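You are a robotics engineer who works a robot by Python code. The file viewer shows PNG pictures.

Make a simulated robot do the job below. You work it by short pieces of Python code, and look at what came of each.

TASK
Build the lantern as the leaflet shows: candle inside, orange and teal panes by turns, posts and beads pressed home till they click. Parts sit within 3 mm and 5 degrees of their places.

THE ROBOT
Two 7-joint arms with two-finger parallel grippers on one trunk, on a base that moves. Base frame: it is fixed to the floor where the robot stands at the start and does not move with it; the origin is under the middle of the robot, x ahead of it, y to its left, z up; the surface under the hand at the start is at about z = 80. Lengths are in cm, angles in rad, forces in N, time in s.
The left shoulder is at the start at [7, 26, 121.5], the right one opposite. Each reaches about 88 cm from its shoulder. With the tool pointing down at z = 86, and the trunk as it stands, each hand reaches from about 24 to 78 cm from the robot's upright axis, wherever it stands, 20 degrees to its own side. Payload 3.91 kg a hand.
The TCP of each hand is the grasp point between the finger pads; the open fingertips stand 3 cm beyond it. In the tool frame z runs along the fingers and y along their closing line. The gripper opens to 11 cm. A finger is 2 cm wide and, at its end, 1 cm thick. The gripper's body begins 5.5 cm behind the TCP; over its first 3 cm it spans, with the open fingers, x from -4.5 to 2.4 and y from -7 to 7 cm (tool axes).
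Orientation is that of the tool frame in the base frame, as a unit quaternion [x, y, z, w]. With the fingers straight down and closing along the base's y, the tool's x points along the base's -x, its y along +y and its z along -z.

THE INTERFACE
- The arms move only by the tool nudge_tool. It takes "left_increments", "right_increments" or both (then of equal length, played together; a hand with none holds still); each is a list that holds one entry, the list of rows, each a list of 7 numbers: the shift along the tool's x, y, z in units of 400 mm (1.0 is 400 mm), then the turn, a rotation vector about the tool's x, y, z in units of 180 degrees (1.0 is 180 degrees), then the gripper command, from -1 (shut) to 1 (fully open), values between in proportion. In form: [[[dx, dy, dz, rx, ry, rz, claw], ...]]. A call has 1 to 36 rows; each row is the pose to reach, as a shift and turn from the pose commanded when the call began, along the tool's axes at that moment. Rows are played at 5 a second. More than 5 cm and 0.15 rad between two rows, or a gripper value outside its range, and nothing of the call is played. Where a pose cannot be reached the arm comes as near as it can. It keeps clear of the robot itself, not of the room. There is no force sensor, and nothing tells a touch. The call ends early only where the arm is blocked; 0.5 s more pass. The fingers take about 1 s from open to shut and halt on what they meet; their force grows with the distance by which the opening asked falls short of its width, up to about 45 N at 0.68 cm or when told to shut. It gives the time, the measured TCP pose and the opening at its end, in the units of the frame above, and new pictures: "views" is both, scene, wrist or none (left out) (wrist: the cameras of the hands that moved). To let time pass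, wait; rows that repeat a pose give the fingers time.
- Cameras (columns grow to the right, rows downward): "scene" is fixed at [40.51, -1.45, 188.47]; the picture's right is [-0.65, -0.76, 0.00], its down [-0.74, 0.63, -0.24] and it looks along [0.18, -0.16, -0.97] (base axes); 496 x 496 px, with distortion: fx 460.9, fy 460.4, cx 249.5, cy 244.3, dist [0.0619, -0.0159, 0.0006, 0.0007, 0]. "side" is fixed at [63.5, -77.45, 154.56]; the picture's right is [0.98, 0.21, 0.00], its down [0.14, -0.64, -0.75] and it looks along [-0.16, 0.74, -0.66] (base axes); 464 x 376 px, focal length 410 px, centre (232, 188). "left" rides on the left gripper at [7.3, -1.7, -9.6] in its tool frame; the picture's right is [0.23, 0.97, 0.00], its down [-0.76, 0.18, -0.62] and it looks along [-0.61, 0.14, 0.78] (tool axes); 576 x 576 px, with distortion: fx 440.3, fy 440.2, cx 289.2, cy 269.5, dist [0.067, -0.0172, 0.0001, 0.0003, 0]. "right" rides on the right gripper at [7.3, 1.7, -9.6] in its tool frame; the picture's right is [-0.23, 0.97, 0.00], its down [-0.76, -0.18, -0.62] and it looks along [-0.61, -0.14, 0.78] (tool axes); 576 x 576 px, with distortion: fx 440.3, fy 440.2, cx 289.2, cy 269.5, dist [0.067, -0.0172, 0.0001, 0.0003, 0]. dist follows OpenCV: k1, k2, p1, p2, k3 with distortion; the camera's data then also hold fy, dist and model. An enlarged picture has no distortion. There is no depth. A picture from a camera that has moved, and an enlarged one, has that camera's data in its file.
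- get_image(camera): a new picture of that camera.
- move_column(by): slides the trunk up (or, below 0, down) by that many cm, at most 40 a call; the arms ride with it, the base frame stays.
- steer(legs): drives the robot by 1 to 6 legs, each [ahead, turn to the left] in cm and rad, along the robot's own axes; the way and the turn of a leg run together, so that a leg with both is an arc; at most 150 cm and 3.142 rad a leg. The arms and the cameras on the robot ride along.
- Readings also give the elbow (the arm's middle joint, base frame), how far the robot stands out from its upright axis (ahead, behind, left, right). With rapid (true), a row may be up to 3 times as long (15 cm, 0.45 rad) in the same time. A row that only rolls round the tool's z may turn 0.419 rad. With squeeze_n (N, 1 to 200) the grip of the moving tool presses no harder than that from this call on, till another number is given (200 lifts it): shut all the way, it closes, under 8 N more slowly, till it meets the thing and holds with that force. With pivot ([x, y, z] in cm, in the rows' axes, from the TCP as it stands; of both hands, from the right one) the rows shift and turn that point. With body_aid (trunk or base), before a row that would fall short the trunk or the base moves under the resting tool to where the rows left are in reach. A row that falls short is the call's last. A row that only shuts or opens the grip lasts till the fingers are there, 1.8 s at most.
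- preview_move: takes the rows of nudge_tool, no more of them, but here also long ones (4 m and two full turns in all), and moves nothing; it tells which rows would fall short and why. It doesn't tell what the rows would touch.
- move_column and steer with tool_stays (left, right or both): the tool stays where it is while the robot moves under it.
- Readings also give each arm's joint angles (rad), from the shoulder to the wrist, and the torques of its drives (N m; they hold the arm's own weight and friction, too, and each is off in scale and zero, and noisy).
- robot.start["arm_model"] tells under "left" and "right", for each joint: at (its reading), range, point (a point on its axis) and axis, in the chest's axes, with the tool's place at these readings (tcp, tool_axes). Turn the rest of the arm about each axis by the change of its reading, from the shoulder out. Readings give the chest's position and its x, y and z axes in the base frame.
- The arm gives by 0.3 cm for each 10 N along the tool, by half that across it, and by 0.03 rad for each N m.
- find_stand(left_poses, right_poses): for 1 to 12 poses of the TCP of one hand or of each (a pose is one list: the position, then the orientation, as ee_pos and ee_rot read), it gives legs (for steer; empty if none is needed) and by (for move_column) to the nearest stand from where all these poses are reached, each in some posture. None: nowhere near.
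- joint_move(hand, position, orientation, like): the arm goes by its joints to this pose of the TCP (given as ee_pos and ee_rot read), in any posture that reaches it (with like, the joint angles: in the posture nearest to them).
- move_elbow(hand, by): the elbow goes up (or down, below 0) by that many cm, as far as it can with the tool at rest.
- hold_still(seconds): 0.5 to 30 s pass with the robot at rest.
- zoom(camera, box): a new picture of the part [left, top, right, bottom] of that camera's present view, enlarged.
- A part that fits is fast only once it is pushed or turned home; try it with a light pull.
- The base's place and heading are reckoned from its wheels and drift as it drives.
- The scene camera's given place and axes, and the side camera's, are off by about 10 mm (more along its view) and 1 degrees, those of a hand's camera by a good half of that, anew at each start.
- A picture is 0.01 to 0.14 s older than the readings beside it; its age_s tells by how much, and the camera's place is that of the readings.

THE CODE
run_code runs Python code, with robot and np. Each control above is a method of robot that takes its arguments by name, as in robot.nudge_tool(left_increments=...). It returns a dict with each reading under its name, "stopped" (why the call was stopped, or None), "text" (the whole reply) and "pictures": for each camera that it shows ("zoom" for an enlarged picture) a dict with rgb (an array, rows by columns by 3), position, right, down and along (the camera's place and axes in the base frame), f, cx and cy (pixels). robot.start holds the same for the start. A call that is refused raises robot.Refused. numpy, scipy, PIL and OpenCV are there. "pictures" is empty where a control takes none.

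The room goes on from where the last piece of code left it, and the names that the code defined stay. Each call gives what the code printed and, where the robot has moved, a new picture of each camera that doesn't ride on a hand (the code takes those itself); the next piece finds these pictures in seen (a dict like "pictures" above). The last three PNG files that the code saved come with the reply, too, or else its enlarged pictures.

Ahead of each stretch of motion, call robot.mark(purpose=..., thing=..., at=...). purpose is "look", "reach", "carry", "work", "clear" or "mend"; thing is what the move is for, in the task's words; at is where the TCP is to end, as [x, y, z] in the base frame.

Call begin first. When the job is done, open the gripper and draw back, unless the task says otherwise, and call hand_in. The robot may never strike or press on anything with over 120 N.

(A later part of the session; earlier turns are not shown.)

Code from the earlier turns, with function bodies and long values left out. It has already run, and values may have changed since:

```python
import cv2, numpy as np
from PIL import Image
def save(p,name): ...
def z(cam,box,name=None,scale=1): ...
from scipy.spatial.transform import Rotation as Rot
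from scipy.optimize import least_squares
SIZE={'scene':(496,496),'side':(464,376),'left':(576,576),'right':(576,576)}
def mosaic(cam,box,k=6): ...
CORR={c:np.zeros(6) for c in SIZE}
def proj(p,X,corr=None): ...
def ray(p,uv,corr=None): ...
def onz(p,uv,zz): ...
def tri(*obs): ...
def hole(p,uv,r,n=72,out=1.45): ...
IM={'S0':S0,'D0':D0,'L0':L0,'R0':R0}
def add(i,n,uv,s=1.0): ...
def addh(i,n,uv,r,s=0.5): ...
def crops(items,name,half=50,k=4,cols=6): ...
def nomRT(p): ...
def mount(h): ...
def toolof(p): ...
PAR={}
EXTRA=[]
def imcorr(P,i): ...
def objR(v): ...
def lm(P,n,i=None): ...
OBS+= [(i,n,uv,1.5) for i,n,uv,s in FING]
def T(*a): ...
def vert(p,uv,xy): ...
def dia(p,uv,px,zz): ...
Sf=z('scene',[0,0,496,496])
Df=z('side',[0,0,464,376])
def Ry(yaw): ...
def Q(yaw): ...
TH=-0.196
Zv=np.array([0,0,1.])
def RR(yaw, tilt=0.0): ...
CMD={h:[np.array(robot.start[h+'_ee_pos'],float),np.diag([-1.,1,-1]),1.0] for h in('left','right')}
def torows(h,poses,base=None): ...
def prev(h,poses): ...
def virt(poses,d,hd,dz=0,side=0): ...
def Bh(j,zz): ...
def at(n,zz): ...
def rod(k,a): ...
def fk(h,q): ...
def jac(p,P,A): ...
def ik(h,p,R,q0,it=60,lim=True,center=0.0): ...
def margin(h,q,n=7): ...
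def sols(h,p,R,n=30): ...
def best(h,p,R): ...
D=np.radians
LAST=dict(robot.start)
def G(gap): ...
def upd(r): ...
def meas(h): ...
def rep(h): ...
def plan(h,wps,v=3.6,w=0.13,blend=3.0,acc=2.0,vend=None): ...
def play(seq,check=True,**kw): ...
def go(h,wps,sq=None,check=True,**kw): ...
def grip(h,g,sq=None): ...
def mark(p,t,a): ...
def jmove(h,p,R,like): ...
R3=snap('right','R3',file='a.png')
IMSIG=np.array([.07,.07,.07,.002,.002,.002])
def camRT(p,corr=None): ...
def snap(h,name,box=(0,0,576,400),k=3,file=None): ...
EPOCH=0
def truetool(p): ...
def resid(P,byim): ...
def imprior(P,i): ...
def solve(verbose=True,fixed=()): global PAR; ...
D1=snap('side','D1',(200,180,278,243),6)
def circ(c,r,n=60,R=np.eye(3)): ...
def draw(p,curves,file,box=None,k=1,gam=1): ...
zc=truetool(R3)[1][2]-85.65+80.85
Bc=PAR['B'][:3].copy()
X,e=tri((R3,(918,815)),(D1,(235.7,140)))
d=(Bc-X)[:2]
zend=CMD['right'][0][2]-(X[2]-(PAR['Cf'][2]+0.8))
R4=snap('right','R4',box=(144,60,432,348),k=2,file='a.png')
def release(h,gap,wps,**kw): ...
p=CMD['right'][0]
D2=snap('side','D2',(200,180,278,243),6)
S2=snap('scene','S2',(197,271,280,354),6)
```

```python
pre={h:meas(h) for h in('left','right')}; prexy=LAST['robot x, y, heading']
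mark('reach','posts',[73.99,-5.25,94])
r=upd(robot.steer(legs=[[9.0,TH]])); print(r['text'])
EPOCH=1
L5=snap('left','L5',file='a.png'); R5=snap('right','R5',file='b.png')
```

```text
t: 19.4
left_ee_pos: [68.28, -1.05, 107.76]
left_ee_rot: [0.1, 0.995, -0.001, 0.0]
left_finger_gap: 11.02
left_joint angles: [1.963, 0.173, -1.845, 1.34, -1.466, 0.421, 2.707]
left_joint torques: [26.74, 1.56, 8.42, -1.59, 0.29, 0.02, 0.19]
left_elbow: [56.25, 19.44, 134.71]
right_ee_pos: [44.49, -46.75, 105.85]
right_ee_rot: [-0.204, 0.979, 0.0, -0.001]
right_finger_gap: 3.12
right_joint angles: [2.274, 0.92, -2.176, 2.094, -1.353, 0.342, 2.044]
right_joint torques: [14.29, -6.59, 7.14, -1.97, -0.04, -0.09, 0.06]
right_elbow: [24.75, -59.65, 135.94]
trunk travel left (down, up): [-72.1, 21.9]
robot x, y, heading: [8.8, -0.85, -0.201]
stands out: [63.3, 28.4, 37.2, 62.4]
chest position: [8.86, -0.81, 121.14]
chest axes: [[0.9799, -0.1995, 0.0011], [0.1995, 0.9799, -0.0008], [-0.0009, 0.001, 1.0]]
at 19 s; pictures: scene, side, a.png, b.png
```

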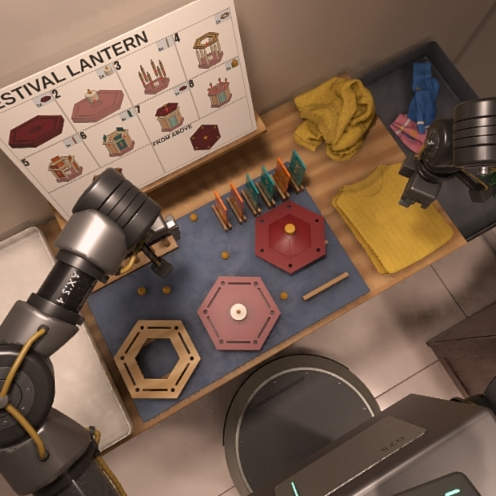

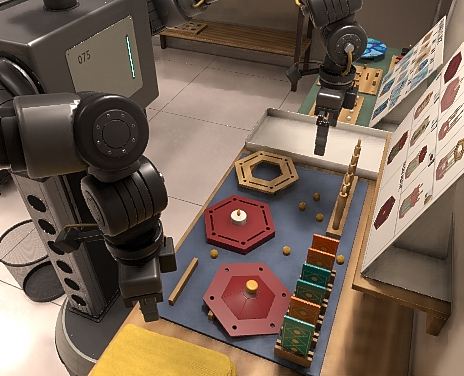

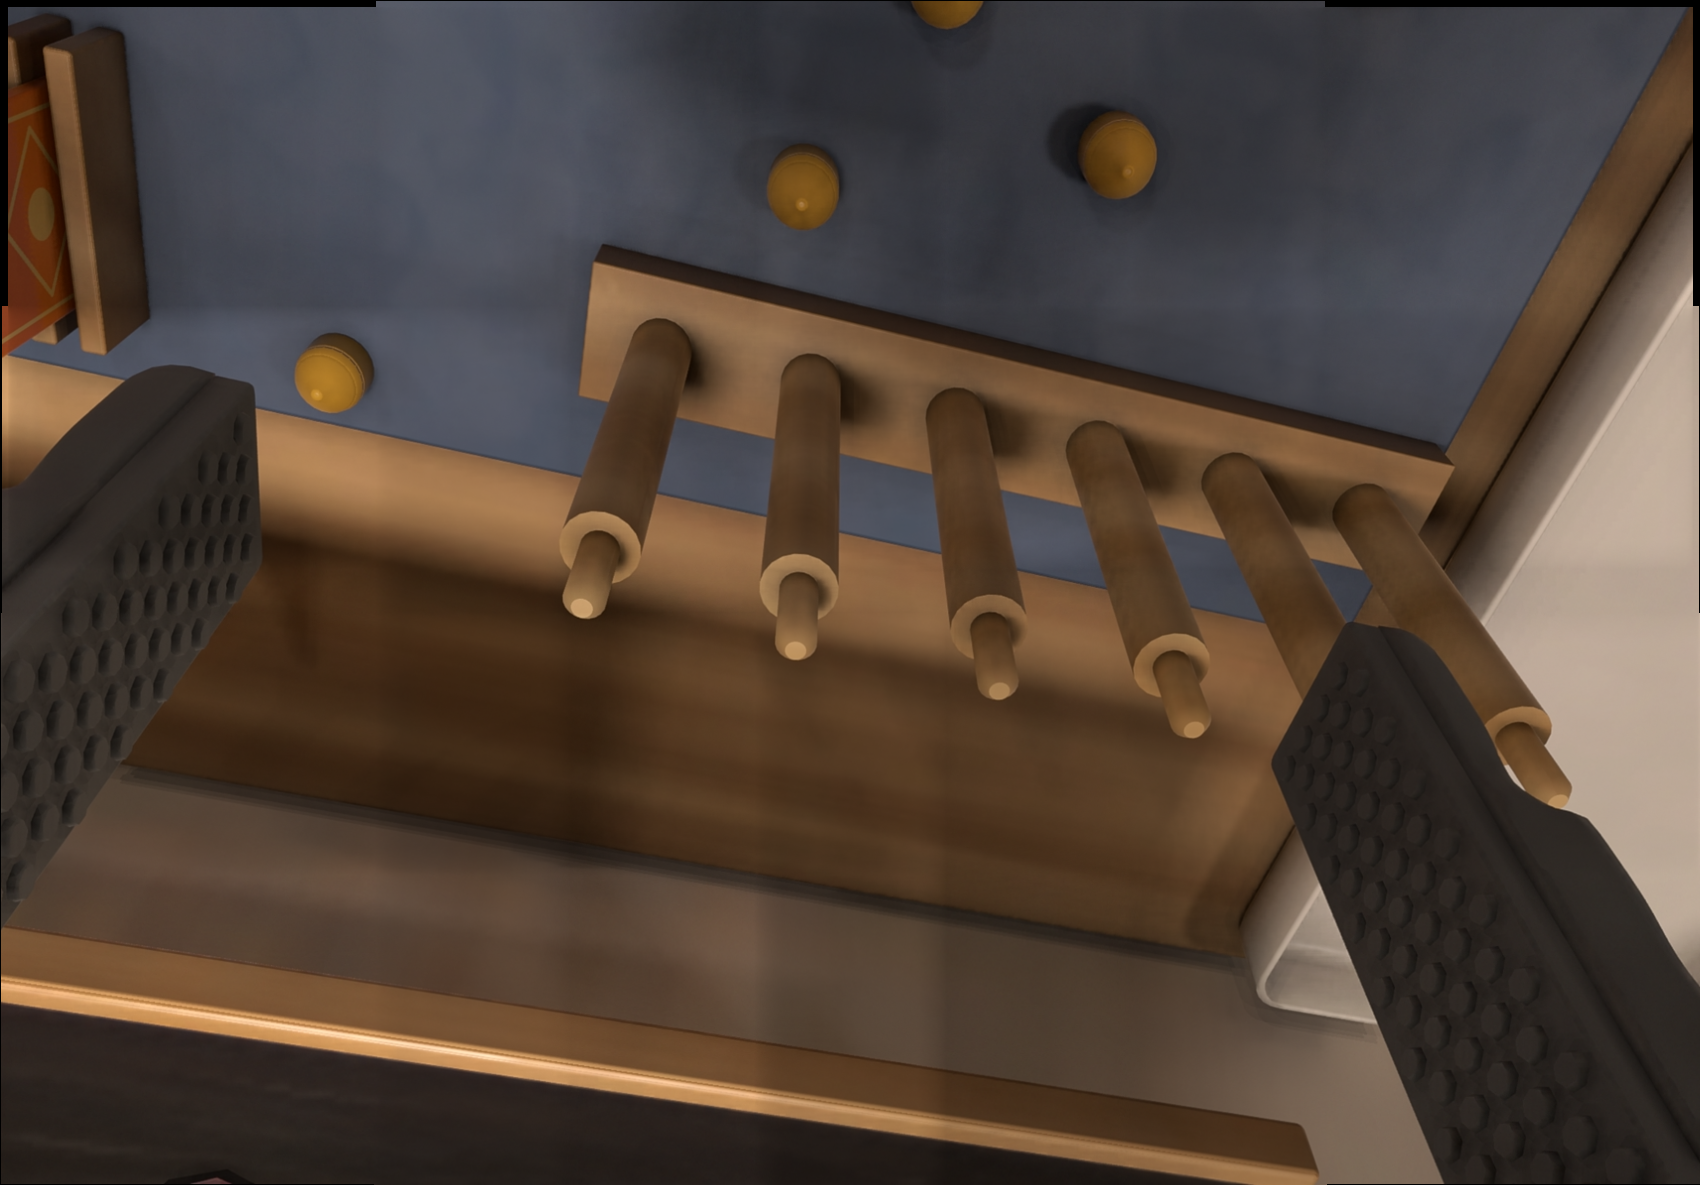

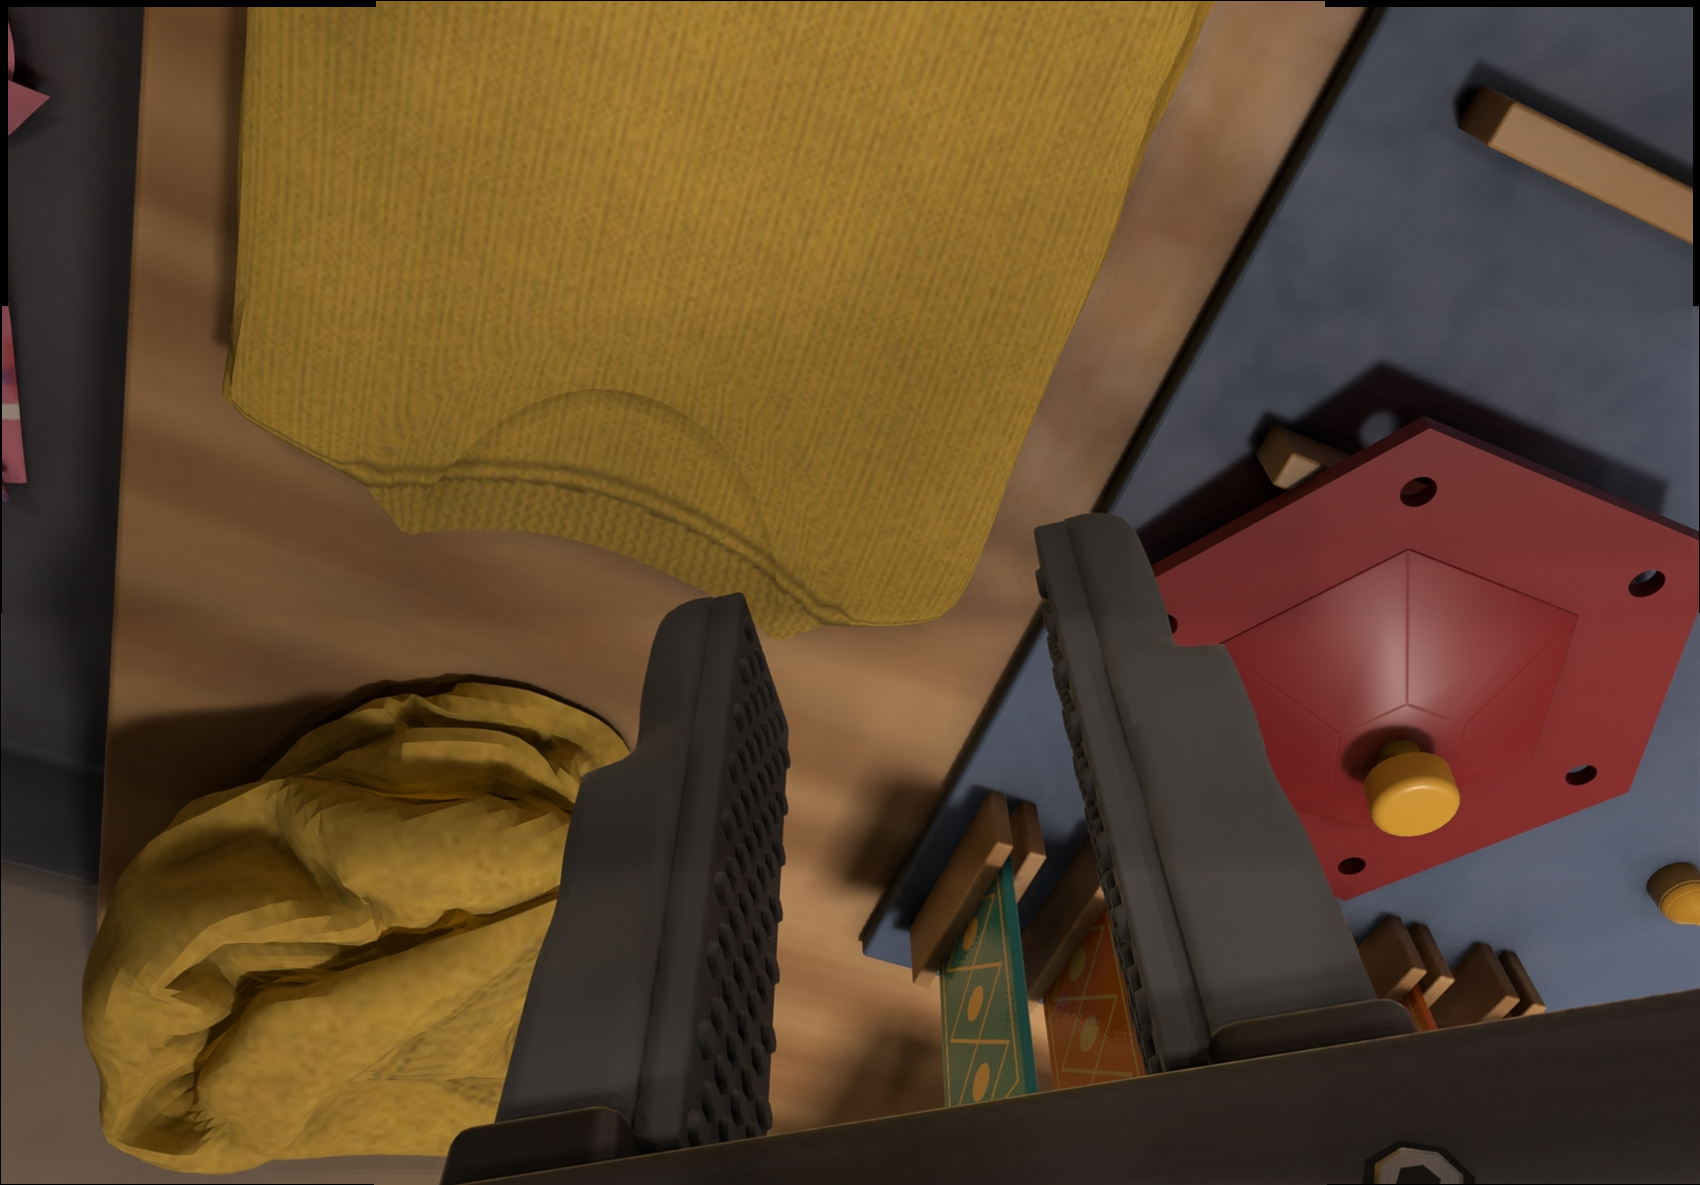

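```python
def blob(p,uv,r):
    """centre of a small bright disc (post tip)"""
    c,inf=hole(p,uv,r,out=1.5); return c
PAR['odo']=np.zeros(3); REF=np.array([55,-8,0.])
def odo(X,o=None):
    o=PAR['odo'] if o is None else o
    return np.array(X)+[o[0],o[1],0]+o[2]*np.cross(Zv,np.array(X)-REF)
def imprior(P,i):
    p=IM[i]
    if p.get('epoch',0)==0: return P['im.'+i]/IMSIG
    Rn=p['Rn']; o=P['odo']; c=np.r_[Rn.T@(odo(p['position'],o)-p['position']),Rn.T@Zv*o[2]]
    return (P['im.'+i]-c)/IMSIG
for n,uv in[('P0',(581.5,608)),('P1',(795.5,650)),('P2',(999,690.5)),('P3',(1193.5,729.5)),('P5',(1557,802))]: add('L5',n,uv,1)
for n,uv in[('E0',(316.5,395)),('E3',(802,204)),('E5',(1127.5,172))]: add('L5',n,uv,1.3)
for n,uv in[('F.h3',(1418,491)),('F.h2',(1646,583)),('F.h1',(1581,774.5)),('F.h0',(1351.5,865.5))]: add('R5',n,uv,1)
add('R5','Sa',(1491,146),4) if False else None
print([ (n,proj(IM[i],lm(PAR,n))-uv) for i,n,uv,s in OBS if i in('L5','R5')])
solve(['cam','B','im','odo','P0','P5'])
for p in(L5,R5): print(truetool(p),odo(p['meas'][0]))
crops([(IM[i],uv) for i,n,uv,s in OBS if i in('L5','R5')],'a.png',30,4,6)
```

```text
[('P0', array([17.571,  2.051])), ('P1', array([15.8  ,  2.298])), ('P2', array([15.169,  1.192])), ('P3', array([14.83 ,  0.225])), ('P5', array([15.29 , -1.233])), ('E0', array([15.507,  3.541])), ('E3', array([12.329,  3.228])), ('E5', array([12.281,  0.702])), ('F.h3', array([-1.006,  4.334])), ('F.h2', array([-0.696,  3.033])), ('F.h1', array([-0.063,  1.811])), ('F.h0', array([0.998, 1.328]))]
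cost 25.9 n 387
cam.scene [-0.0375, -0.4674, 0.2396, 0.0099, 0.0069, 0.0019] [0.204 0.205 0.174 0.002 0.002 0.001]
cam.side [-0.1379, -0.3516, -0.3666, 0.0014, 0.0039, 0.0094] [0.145 0.149 0.158 0.001 0.001 0.001]
cam.left [0.321, 0.1414, 0.8379, 0.0011, 0.0066, -0.002] [0.039 0.069 0.108 0.003 0.002 0.001]
cam.right [-0.6058, -0.1247, -0.469, 0.001, 0.0006, 0.0104] [0.034 0.068 0.111 0.002 0.002 0.001]
B [50.612, -7.695, 82.966, -0.196] [0.05  0.054 0.134 0.002]
im.L0 [0.0373, -0.0027, -0.027, 0.0002, 0.0002, 0.0001] [0.062 0.057 0.051 0.002 0.002 0.001]
im.R0 [0.0328, 0.0237, 0.0442, -0.001, 0.0003, 0.002] [0.06  0.061 0.058 0.002 0.002 0.001]
P0 [74.011, -5.213, 95.675] [0.068 0.064 0.132]
P5 [77.893, 14.365, 95.672] [0.086 0.081 0.133]
im.R1 [0.0332, -0.0185, 0.0244, 0.0002, 0.0012, 0.0004] [0.058 0.058 0.06  0.002 0.002 0.002]
im.R3 [0.0108, 0.0276, -0.0761, -0.0001, 0.0003, 0.0005] [0.051 0.05  0.053 0.002 0.002 0.001]
odo [0.079, 0.154, 0.004] [0.086 0.085 0.002]
im.L5 [0.197, 0.0276, 0.0648, 0.0001, 0.0036, -0.003] [0.072 0.065 0.057 0.002 0.002 0.002]
im.R5 [0.0135, 0.1895, 0.1651, 0.0007, 0.0021, -0.0033] [0.1   0.088 0.079 0.002 0.002 0.002]
(array([[-0.981,  0.196,  0.001],
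       [ 0.196,  0.981, -0.001],
       [-0.001, -0.001, -1.   ]]), array([ 68.311,  -0.866, 107.825])) [ 68.329  -0.838 107.76 ]
(array([[-0.916, -0.402, -0.002],
       [-0.402,  0.916, -0.002],
       [ 0.003, -0.001, -1.   ]]), array([ 44.748, -46.585, 105.969])) [ 44.736 -46.641 105.85 ]
at 19 s; pictures: a.png
```

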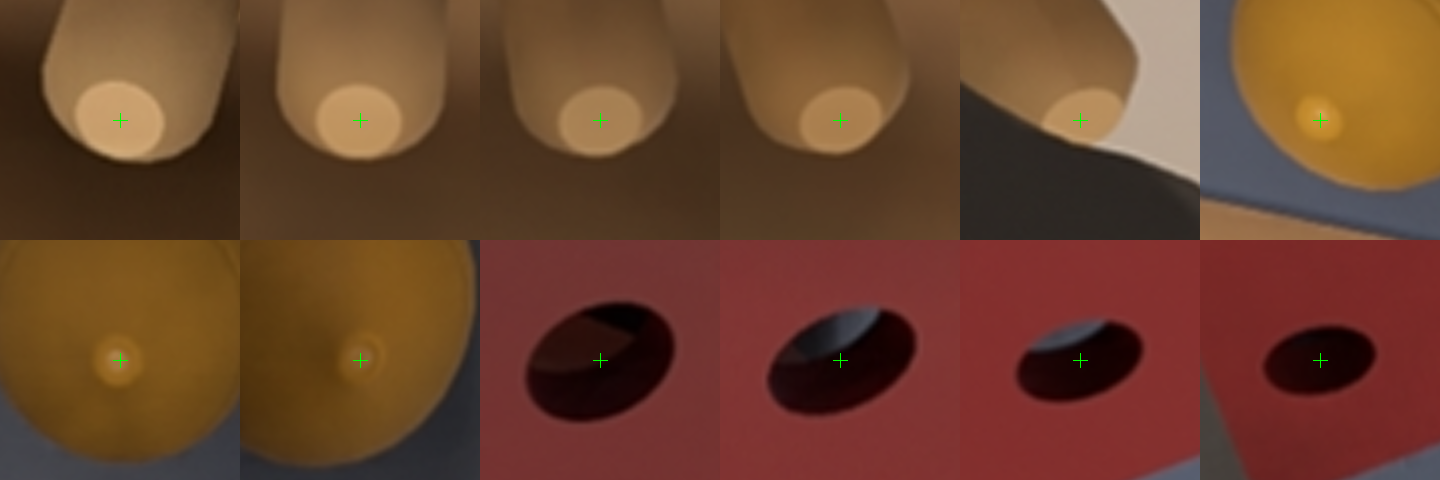

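```python
def meas(h): return odo(np.array(LAST[h+'_ee_pos'])),Rot.from_rotvec([0,0,PAR['odo'][2]]).as_matrix()@Rot.from_quat(LAST[h+'_ee_rot']).as_matrix()
CMD['left'][0]=np.array([68.32,-0.86,107.78]); CMD['left'][1]=RR(-0.1975)
CMD['right'][0]=np.array([44.58,-46.62,106.0]); CMD['right'][1]=RR(D(35)-0.1975)
rep('left'); rep('right')
ZP=92.4
ORDER=[3,4,5,0,2,1]; YAWP={3:-80,4:-80,5:-70,0:-60,2:-80,1:-60}
LP=[]
for j,k in enumerate(ORDER):
    Rp=RR(TH+D(YAWP[k]))
    LP+=[(at(f'P{j}',100.5),RR(TH)),(at(f'P{j}',ZP),RR(TH)),(at(f'P{j}',99),RR(TH)),(Bh(k,99),Rp),(Bh(k,92),Rp),(Bh(k,101),Rp)]
print(prev('left',LP[:18])); print(prev('left',LP[18:]))
```

```text
t=19.4 left pos [ 68.329  -0.838 107.76 ] err [ 0.009  0.022 -0.02 ] rot [-0.002  0.     0.001] gap 11.02 q [ 1.963  0.173 -1.845  1.34  -1.466  0.421  2.707] m 0.00 j5
t=19.4 right pos [ 44.736 -46.641 105.85 ] err [ 0.156 -0.021 -0.15 ] rot [-0.     0.002  0.002] gap 3.12 q [ 2.274  0.92  -2.176  2.094 -1.353  0.342  2.044] m 0.11 j5
every row is in reach
every row is in reach
at 19 s; pictures: scene, side
```

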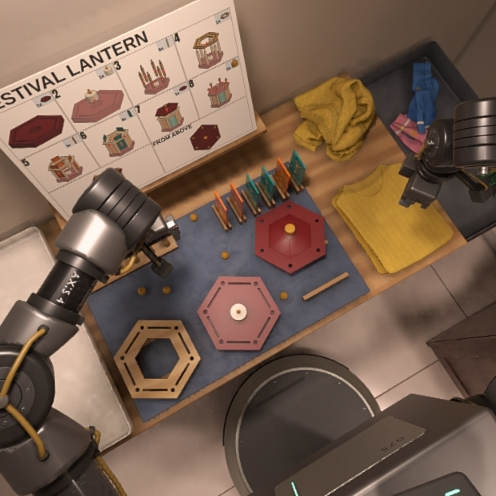

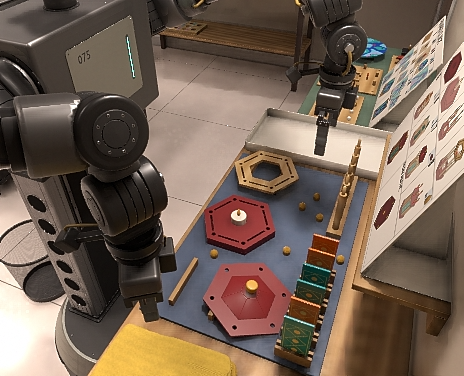

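```python
mark('reach','post',at('P0',ZP))
go('left',[(at('P0',102.5),RR(TH),G(3.0)),(at('P0',100.0),None,G(2.8))],sq=200)
L6=snap('left','L6',file='a.png'); print(toolof(L6),odo(toolof(L6)[1]))
```

```text
t=21.0 left pos [74.108 -5.243 99.87 ] err [ 0.097 -0.031 -0.13 ] rot [-0.004  0.002 -0.   ] gap 2.82 q [ 1.857 -0.059 -2.164  0.934 -1.232  0.59   2.581] m 0.23 j5
(array([[-0.98 ,  0.198, -0.001],
       [ 0.198,  0.98 , -0.003],
       [ 0.001, -0.004, -1.   ]]), array([74.08 , -5.494, 99.98 ])) [74.148 -5.257 99.98 ]
at 21 s; pictures: scene, side, a.png
```

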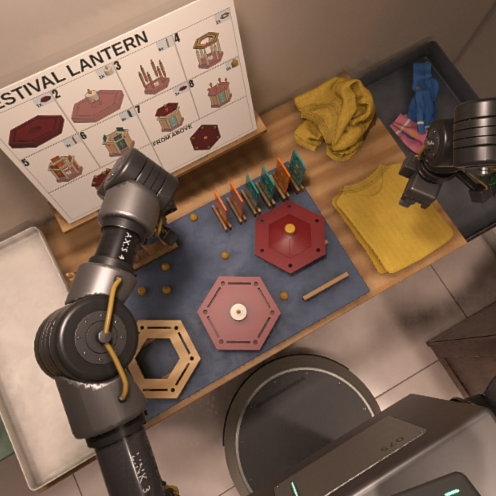

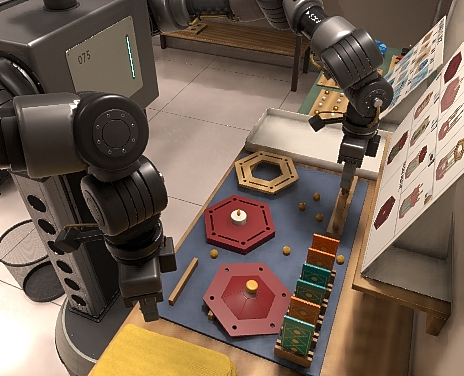

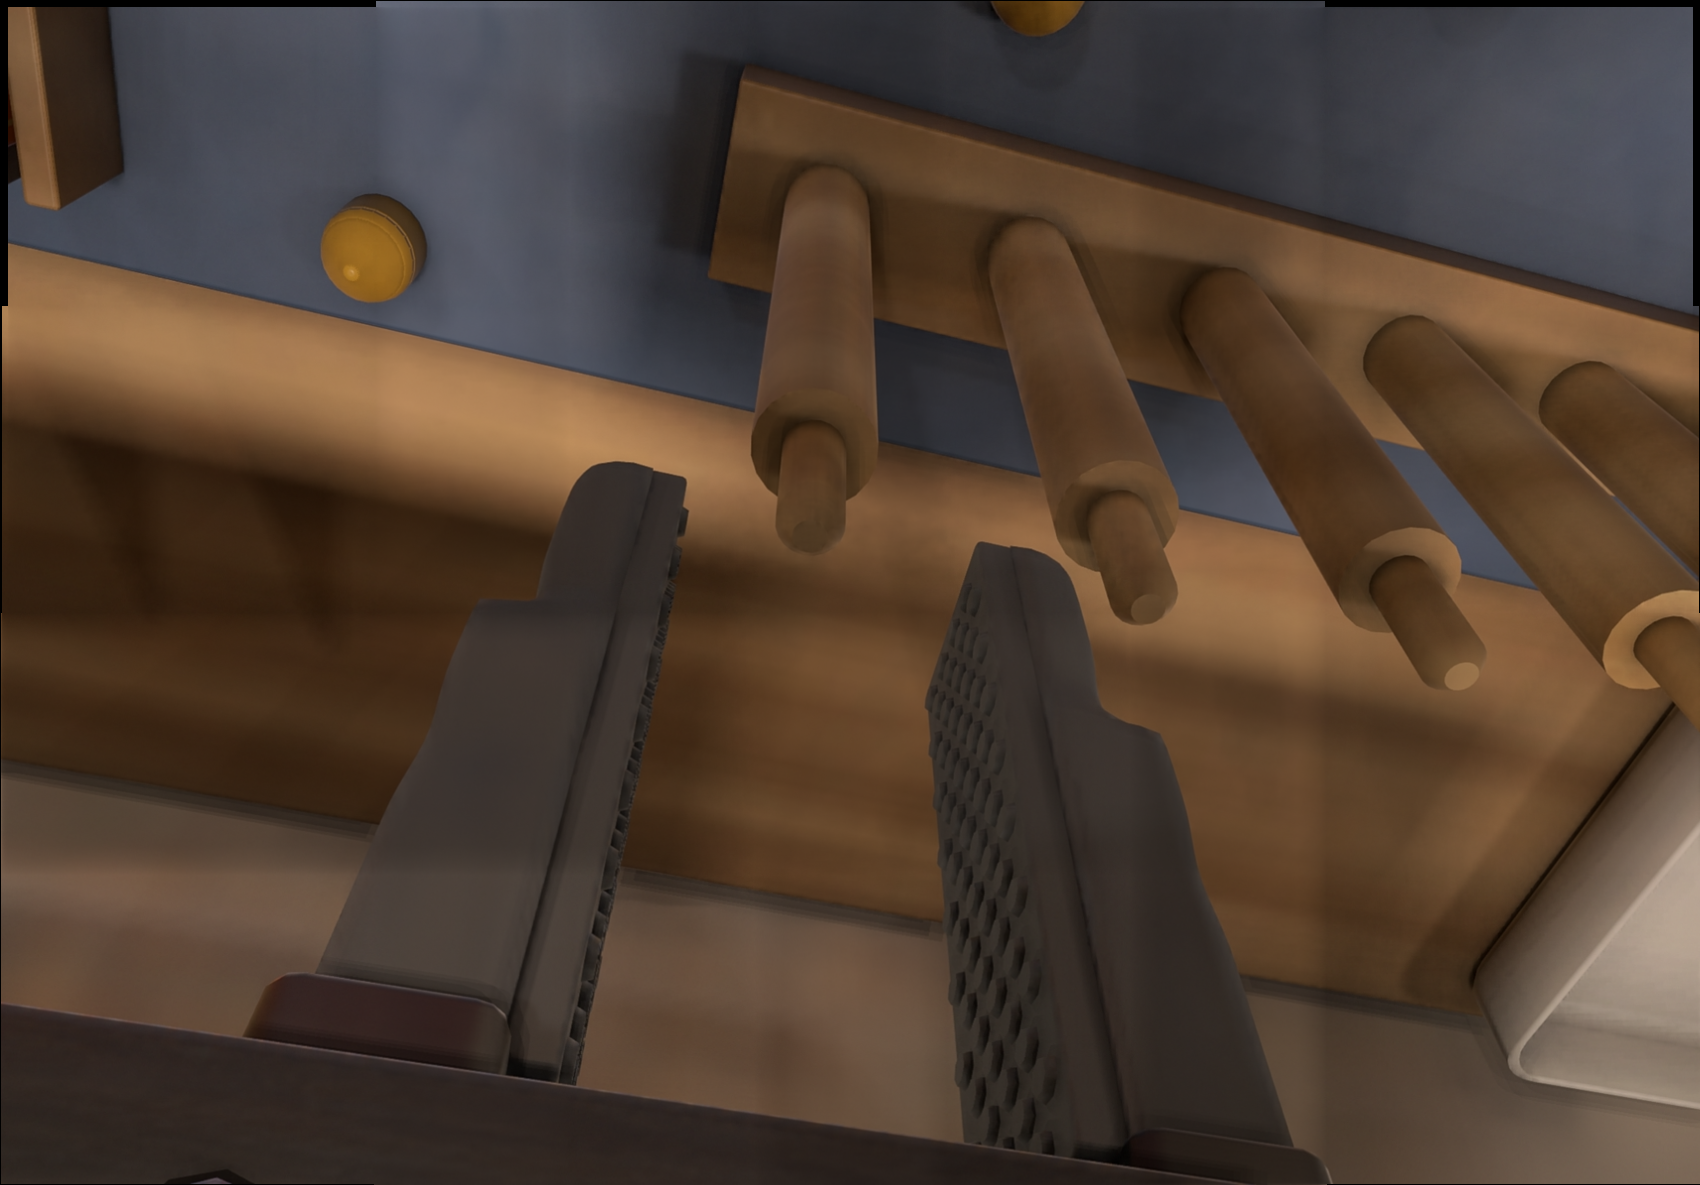

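```python
for n,uv in[('P0',(808,535)),('P1',(1147.5,608.5)),('P2',(1461.5,676)),('E0',(350,273))]: add('L6',n,uv,1.3)
for n,uv in[('T+-',(688,477)),('T++',(977.5,540.5)),('T-+',(923.5,703))]: add('L6',n,uv,2)
for i,uv in[('S0',(762,668)),('D0',(1117,641)),('L5',(594,262)),('L6',(741,83))]: add(i,'K0',uv,2.5)
for i,uv in[('S0',(720,593)),('D0',(1206,666)),('L5',(580,396)),('L6',(709,276))]: add(i,'K1',uv,2.5)
solve(['cam.l','B','im.L','odo','P0','tip','K'])
Rt,tt=truetool(L6); print(Rt,tt,CMD['left'][0],'post in tool',Rt.T@(PAR['P0']-tt))
crops([(IM[i],uv) for i,n,uv,s in OBS if i in('L6',)],'a.png',30,4,5)
```

```text
cost 36.1 n 423
 big L6 T-+ [ 1.209 -6.316]
cam.left [0.342, 0.1517, 0.7106, 0.0011, 0.0056, -0.0023] [0.033 0.068 0.087 0.002 0.002 0.001]
B [50.6, -7.731, 83.077, -0.196] [0.049 0.051 0.119 0.002]
tip [0.982, 3.009, 0.051] [0.007 0.096 0.016]
im.L0 [0.0239, 0.012, 0.0002, -0.0004, 0.0002, -0.0] [0.06  0.056 0.048 0.002 0.002 0.001]
P0 [73.992, -5.245, 95.789] [0.066 0.061 0.115]
odo [0.061, 0.183, 0.005] [0.074 0.075 0.002]
im.L5 [0.1766, 0.0523, 0.0732, -0.0007, 0.0035, -0.0031] [0.069 0.062 0.053 0.002 0.002 0.002]
im.L6 [0.312, 0.0075, -0.0171, 0.001, 0.0036, -0.0037] [0.066 0.057 0.059 0.002 0.002 0.002]
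K0 [71.906, -6.863, 82.405] [0.079 0.071 0.175]
K1 [75.355, -7.533, 82.415] [0.087 0.074 0.173]
[[-0.981  0.193 -0.002]
 [ 0.193  0.981 -0.003]
 [ 0.002 -0.003 -1.   ]] [74.057 -5.141 99.99 ] [ 74.011  -5.213 100.   ] post in tool [ 0.037 -0.101  4.201]
at 21 s; pictures: a.png
```

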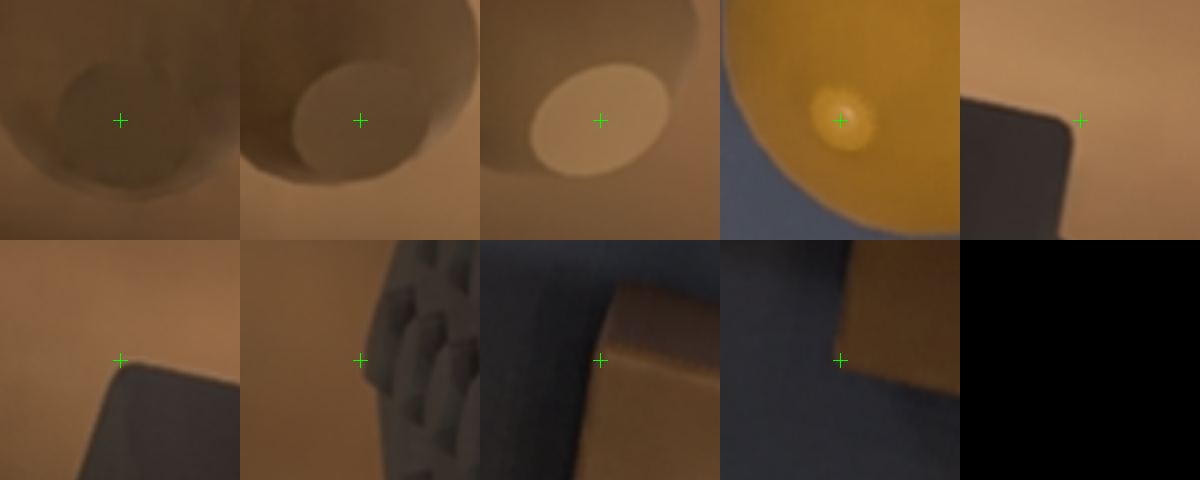

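```python
OBS=[o for o in OBS if not(o[0]=='L6' and o[1]=='T-+')]
p=at('P0',ZP)+[-0.03,-0.05,0]
go('left',[(p,None,None)],v=2.5)
grip('left',-1)
L7=snap('left','L7',box=(144,0,432,400),k=2,file='a.png'); print(odo(toolof(L7)[1]))
```

```text
t=22.3 left pos [73.99  -5.363 92.37 ] err [ 0.028 -0.068 -0.03 ] rot [-0.004  0.     0.001] gap 2.82 q [ 1.709 -0.063 -2.149  0.888 -1.178  0.471  2.578] m 0.29 j5
t=23.1 left pos [74.11  -5.302 92.43 ] err [ 0.148 -0.007  0.03 ] rot [-0.002  0.     0.001] gap 1.45 q [ 1.709 -0.065 -2.15   0.887 -1.18   0.473  2.578] m 0.29 j5
[74.016 -5.4   92.555]
at 23 s; pictures: scene, side, a.png
```

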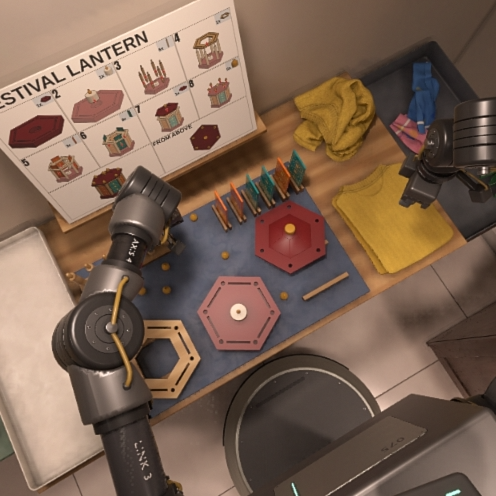

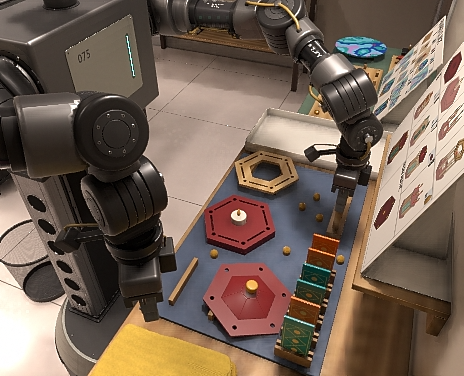

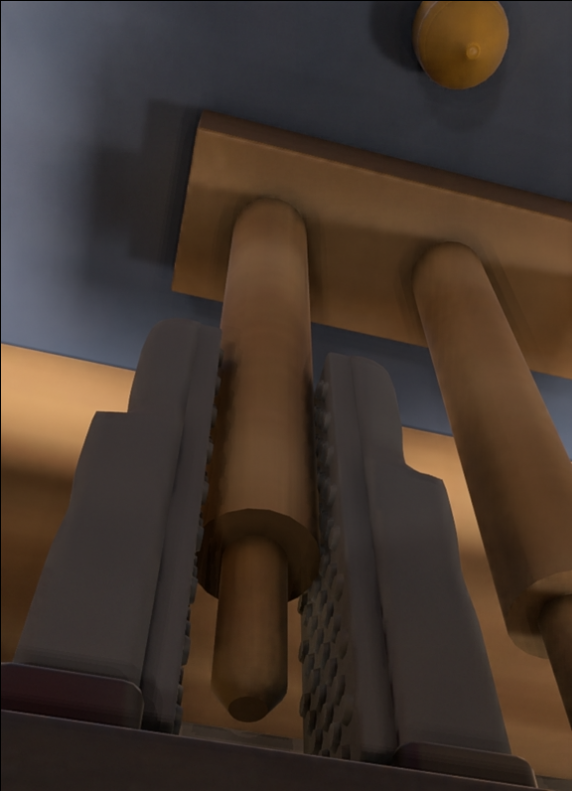

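```python
def carry_post(k,zh=95.2,zc=99.5,off=(0,0)):
    p=CMD['left'][0]; Rp=RR(TH+D(YAWP[k])); tgt=Bh(k,zh)+[off[0],off[1],0]
    mark('carry','post',Bh(k,93.1))
    dirv=(tgt-p)*[1,1,0]; dirv/=np.linalg.norm(dirv)
    go('left',[(np.r_[p[:2],max(zc-1,97.5)],None,None),(np.r_[(p+dirv*5)[:2],zc],None,None),(np.r_[tgt[:2],zc],Rp,None),(tgt,None,None)],blend=2.2,acc=1.5)
carry_post(3)
L8=snap('left','L8',file='a.png'); print(odo(toolof(L8)[1]))
def around(cam,X,name,k=6):
    u=proj(Sf if cam=='scene' else Df,X)
    if cam=='scene': u=(u-[Sf['cx'],Sf['cy']])*460.9/Sf['f']+[249.5,244.3]
    W,H_=SIZE[cam]; w,h=int(W/k),int(H_/k); x=int(np.clip(u[0]-w/2,0,W-w)); y=int(np.clip(u[1]-h/2,0,H_-h))
    p=robot.zoom(camera=cam,box=[x,y,x+w,y+h])['pictures']['zoom']; p=dict(p); p['rgb']=np.asarray(p['rgb']).astype(np.uint8); p['cam']=cam; p['name']=name; IM[name]=p; return p
D8=around('side',Bh(3,86),'D8')
draw(D8,[circ(lm(PAR,'B.h3'),.515,20)],'b.png',k=3,gam=.7)
```

```text
t=27.3 left pos [43.264 -6.405 95.3  ] err [ 0.107 -0.154  0.1  ] rot [0.    0.003 0.001] gap 1.45 q [ 1.873 -0.051 -1.878  2.164 -1.138  0.077  2.36 ] m 0.33 j5
[43.174 -6.44  95.241]
at 27 s; pictures: scene, side, a.png, b.png
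```

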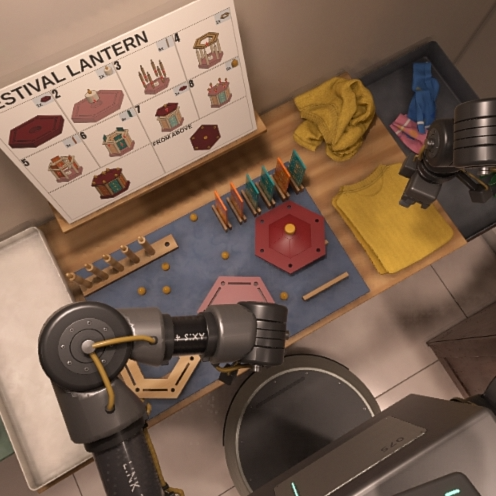

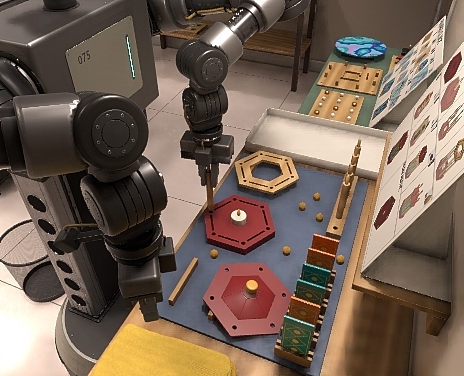

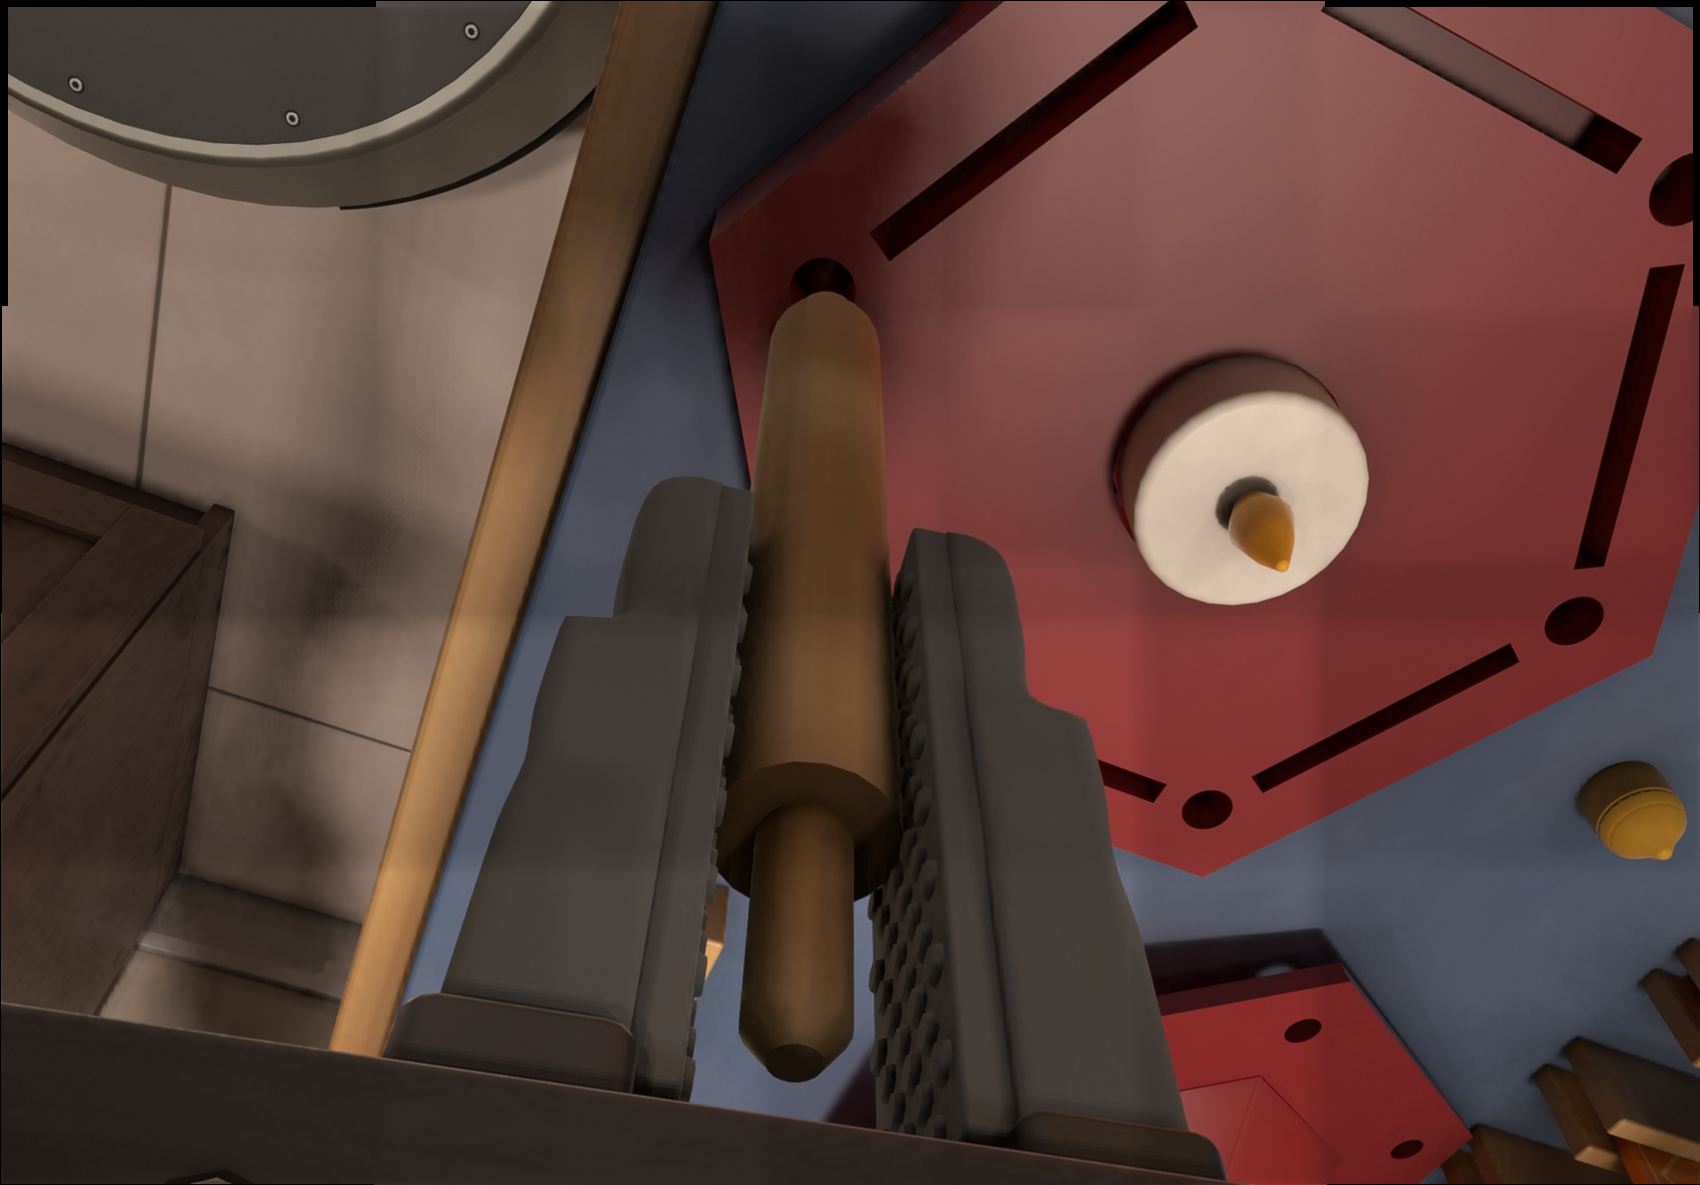

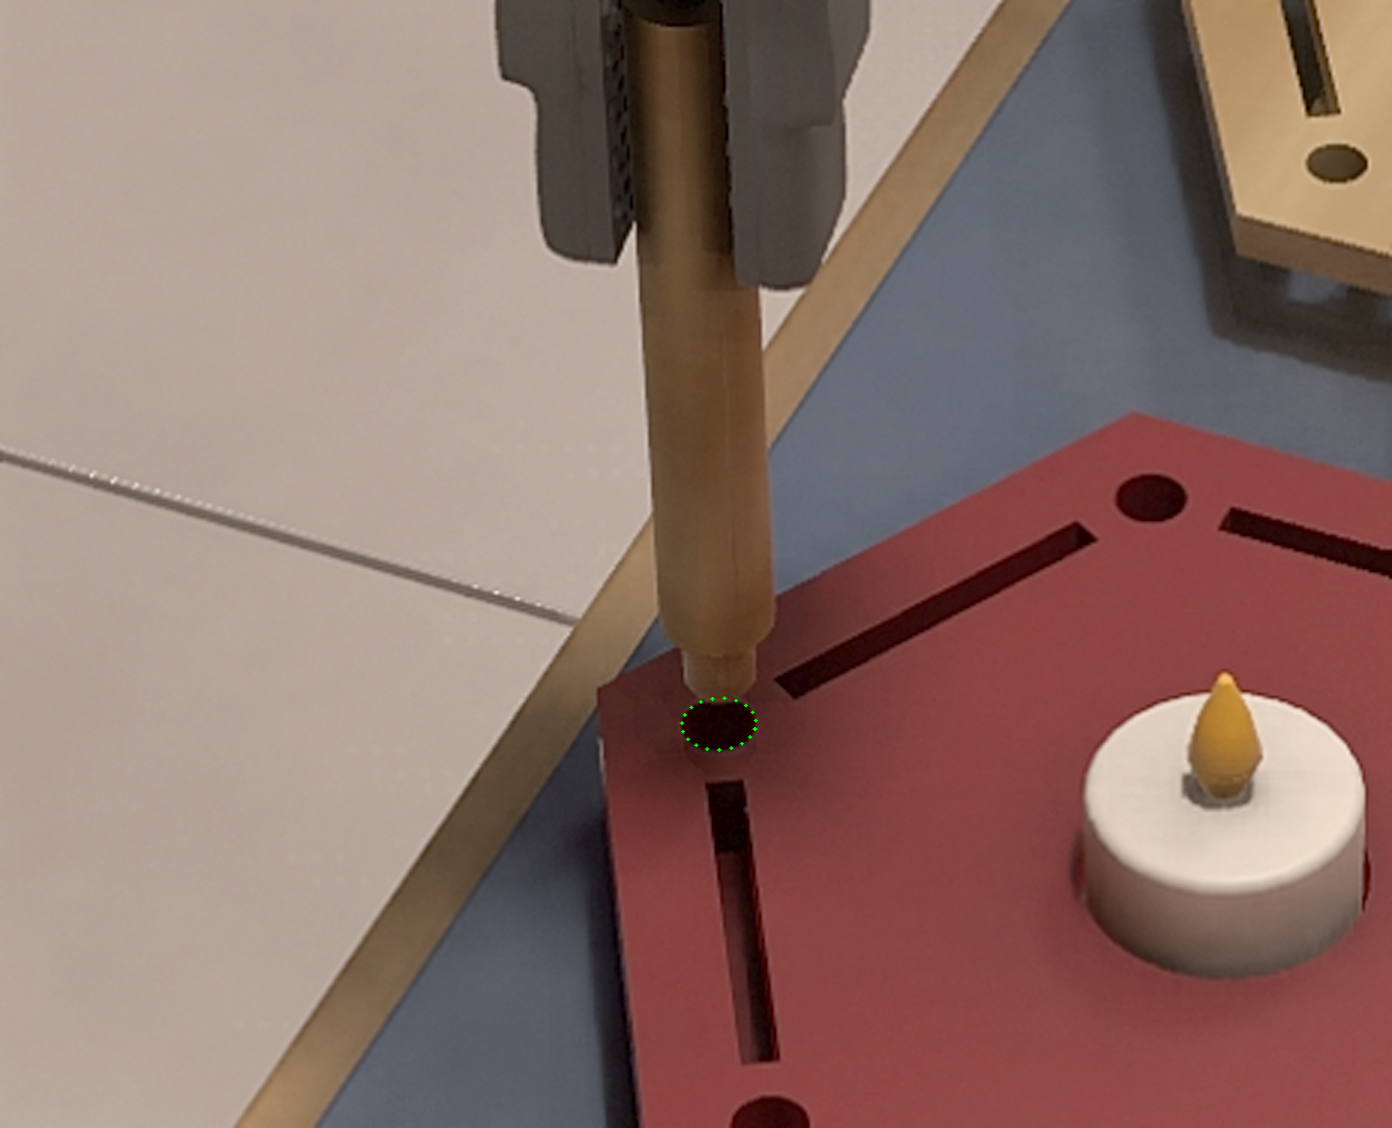

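```python
for n,uv in[('B.h0',(1574,621)),('B.h5',(1207,809)),('F.h1',(1302.5,1030.5)),('F.h0',(1407,1149))]: add('L8',n,uv,1.2)
for n,uv in[('B.c5',(1202,877)),('B.c0',(1651,656)),('B.c3',(708,242)),('E1',(1664,853)),('B.h3',(823,288))]: add('L8',n,uv,2)
solve(['cam.l','B','im.L8','odo','P0','tip','K0'])
Rt,tt=truetool(L8); print(Rt,tt,CMD['left'][0],lm(PAR,'B.h3'))
# post tip in hand -> axis
zt=PAR['P0'][2]+ (tt[2]-ZP)
print('tip',onz(L8,(795.5,1063),zt))
zs=PAR['K0'][2]+(tt[2]-ZP); h3=lm(PAR,'B.h3')
def postmodel(xy,zs): return [circ([xy[0],xy[1],zs],.8,24),circ([xy[0],xy[1],zs-1.0],.49,16),circ([xy[0],xy[1],zs-1.25],.3,12)]
a=draw(L8,postmodel(h3,zs)+[circ(h3,.515,20)],None,(740,230,910,400),5,.6)
u=proj(D8,h3).astype(int); b=draw(D8,postmodel(h3,zs)+[circ(h3,.515,20)],None,(u[0]-42,u[1]-65,u[0]+43,u[1]+20),10,.6)
Image.fromarray(np.hstack([a,b])).save('a.png')
```

```text
cost 34.4 n 445
cam.left [0.3296, 0.1505, 0.6938, 0.0004, 0.0063, -0.0019] [0.03  0.066 0.088 0.002 0.002 0.001]
B [50.6, -7.727, 83.075, -0.196] [0.049 0.05  0.117 0.002]
tip [0.978, 3.01, 0.056] [0.007 0.096 0.017]
P0 [74.002, -5.244, 95.788] [0.064 0.061 0.115]
odo [0.09, 0.199, 0.004] [0.066 0.068 0.002]
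K0 [71.918, -6.855, 82.393] [0.077 0.07  0.174]
im.L8 [0.1149, -0.0895, -0.1106, -0.0006, 0.0033, -0.0025] [0.067 0.065 0.057 0.002 0.002 0.002]
[[ 0.021  1.    -0.   ]
 [ 1.    -0.021 -0.001]
 [-0.001 -0.    -1.   ]] [43.241 -6.404 95.276] [43.157 -6.251 95.2  ] [43.153 -6.244 83.075]
tip [43.214 -6.249 98.664]
at 27 s; pictures: a.png
```

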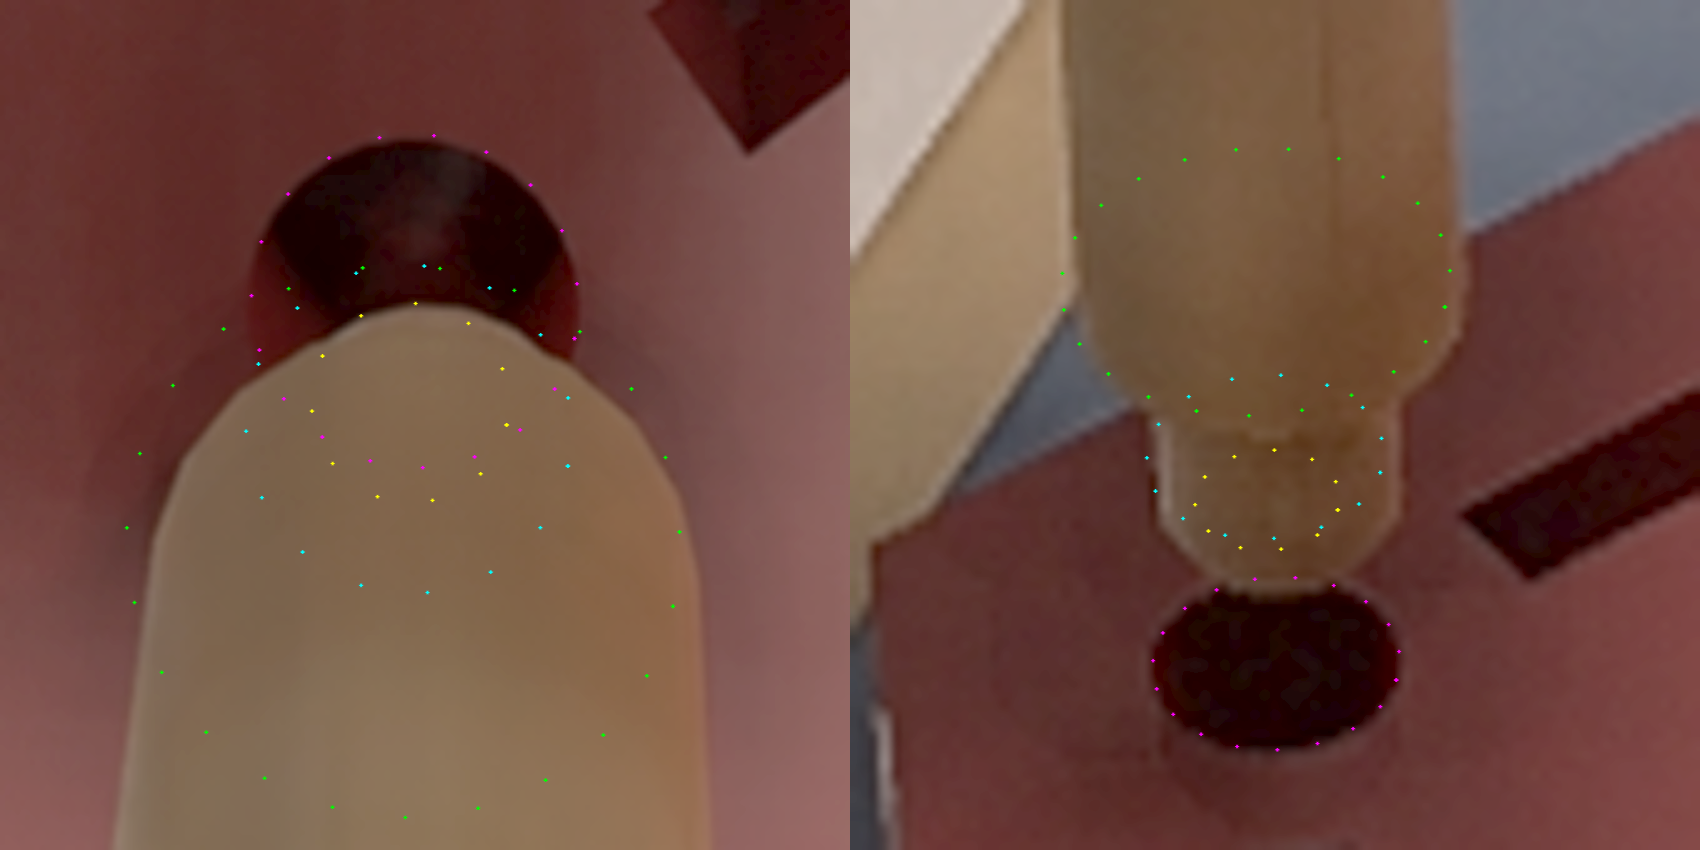

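```python
p=CMD['left'][0]+[-0.06,0.13,0]
go('left',[([p[0],p[1],94.7],None,None),([p[0],p[1],93.1],None,None)],v=0.6,blend=.2)
print(LAST['left_joint torques'])
L9=snap('left','L9',box=(192,0,576,340),k=3,file='a.png'); print(odo(toolof(L9)[1]))
D9=around('side',Bh(3,86),'D9')
h3=lm(PAR,'B.h3')
u=proj(D9,h3).astype(int); draw(D9,[circ(h3,.8,20)],'b.png',(u[0]-60,u[1]-80,u[0]+60,u[1]+40),7,.6);
```

```text
t=28.6 left pos [43.242 -6.182 93.22 ] err [ 0.145 -0.061  0.12 ] rot [-0.001  0.004  0.003] gap 1.45 q [ 1.824 -0.056 -1.911  2.15  -1.134  0.028  2.344] m 0.33 j5
[20.28, 2.76, 7.34, 0.21, -0.18, -0.15, 0.12]
[43.189 -6.312 93.249]
at 29 s; pictures: scene, side, a.png, b.png
```

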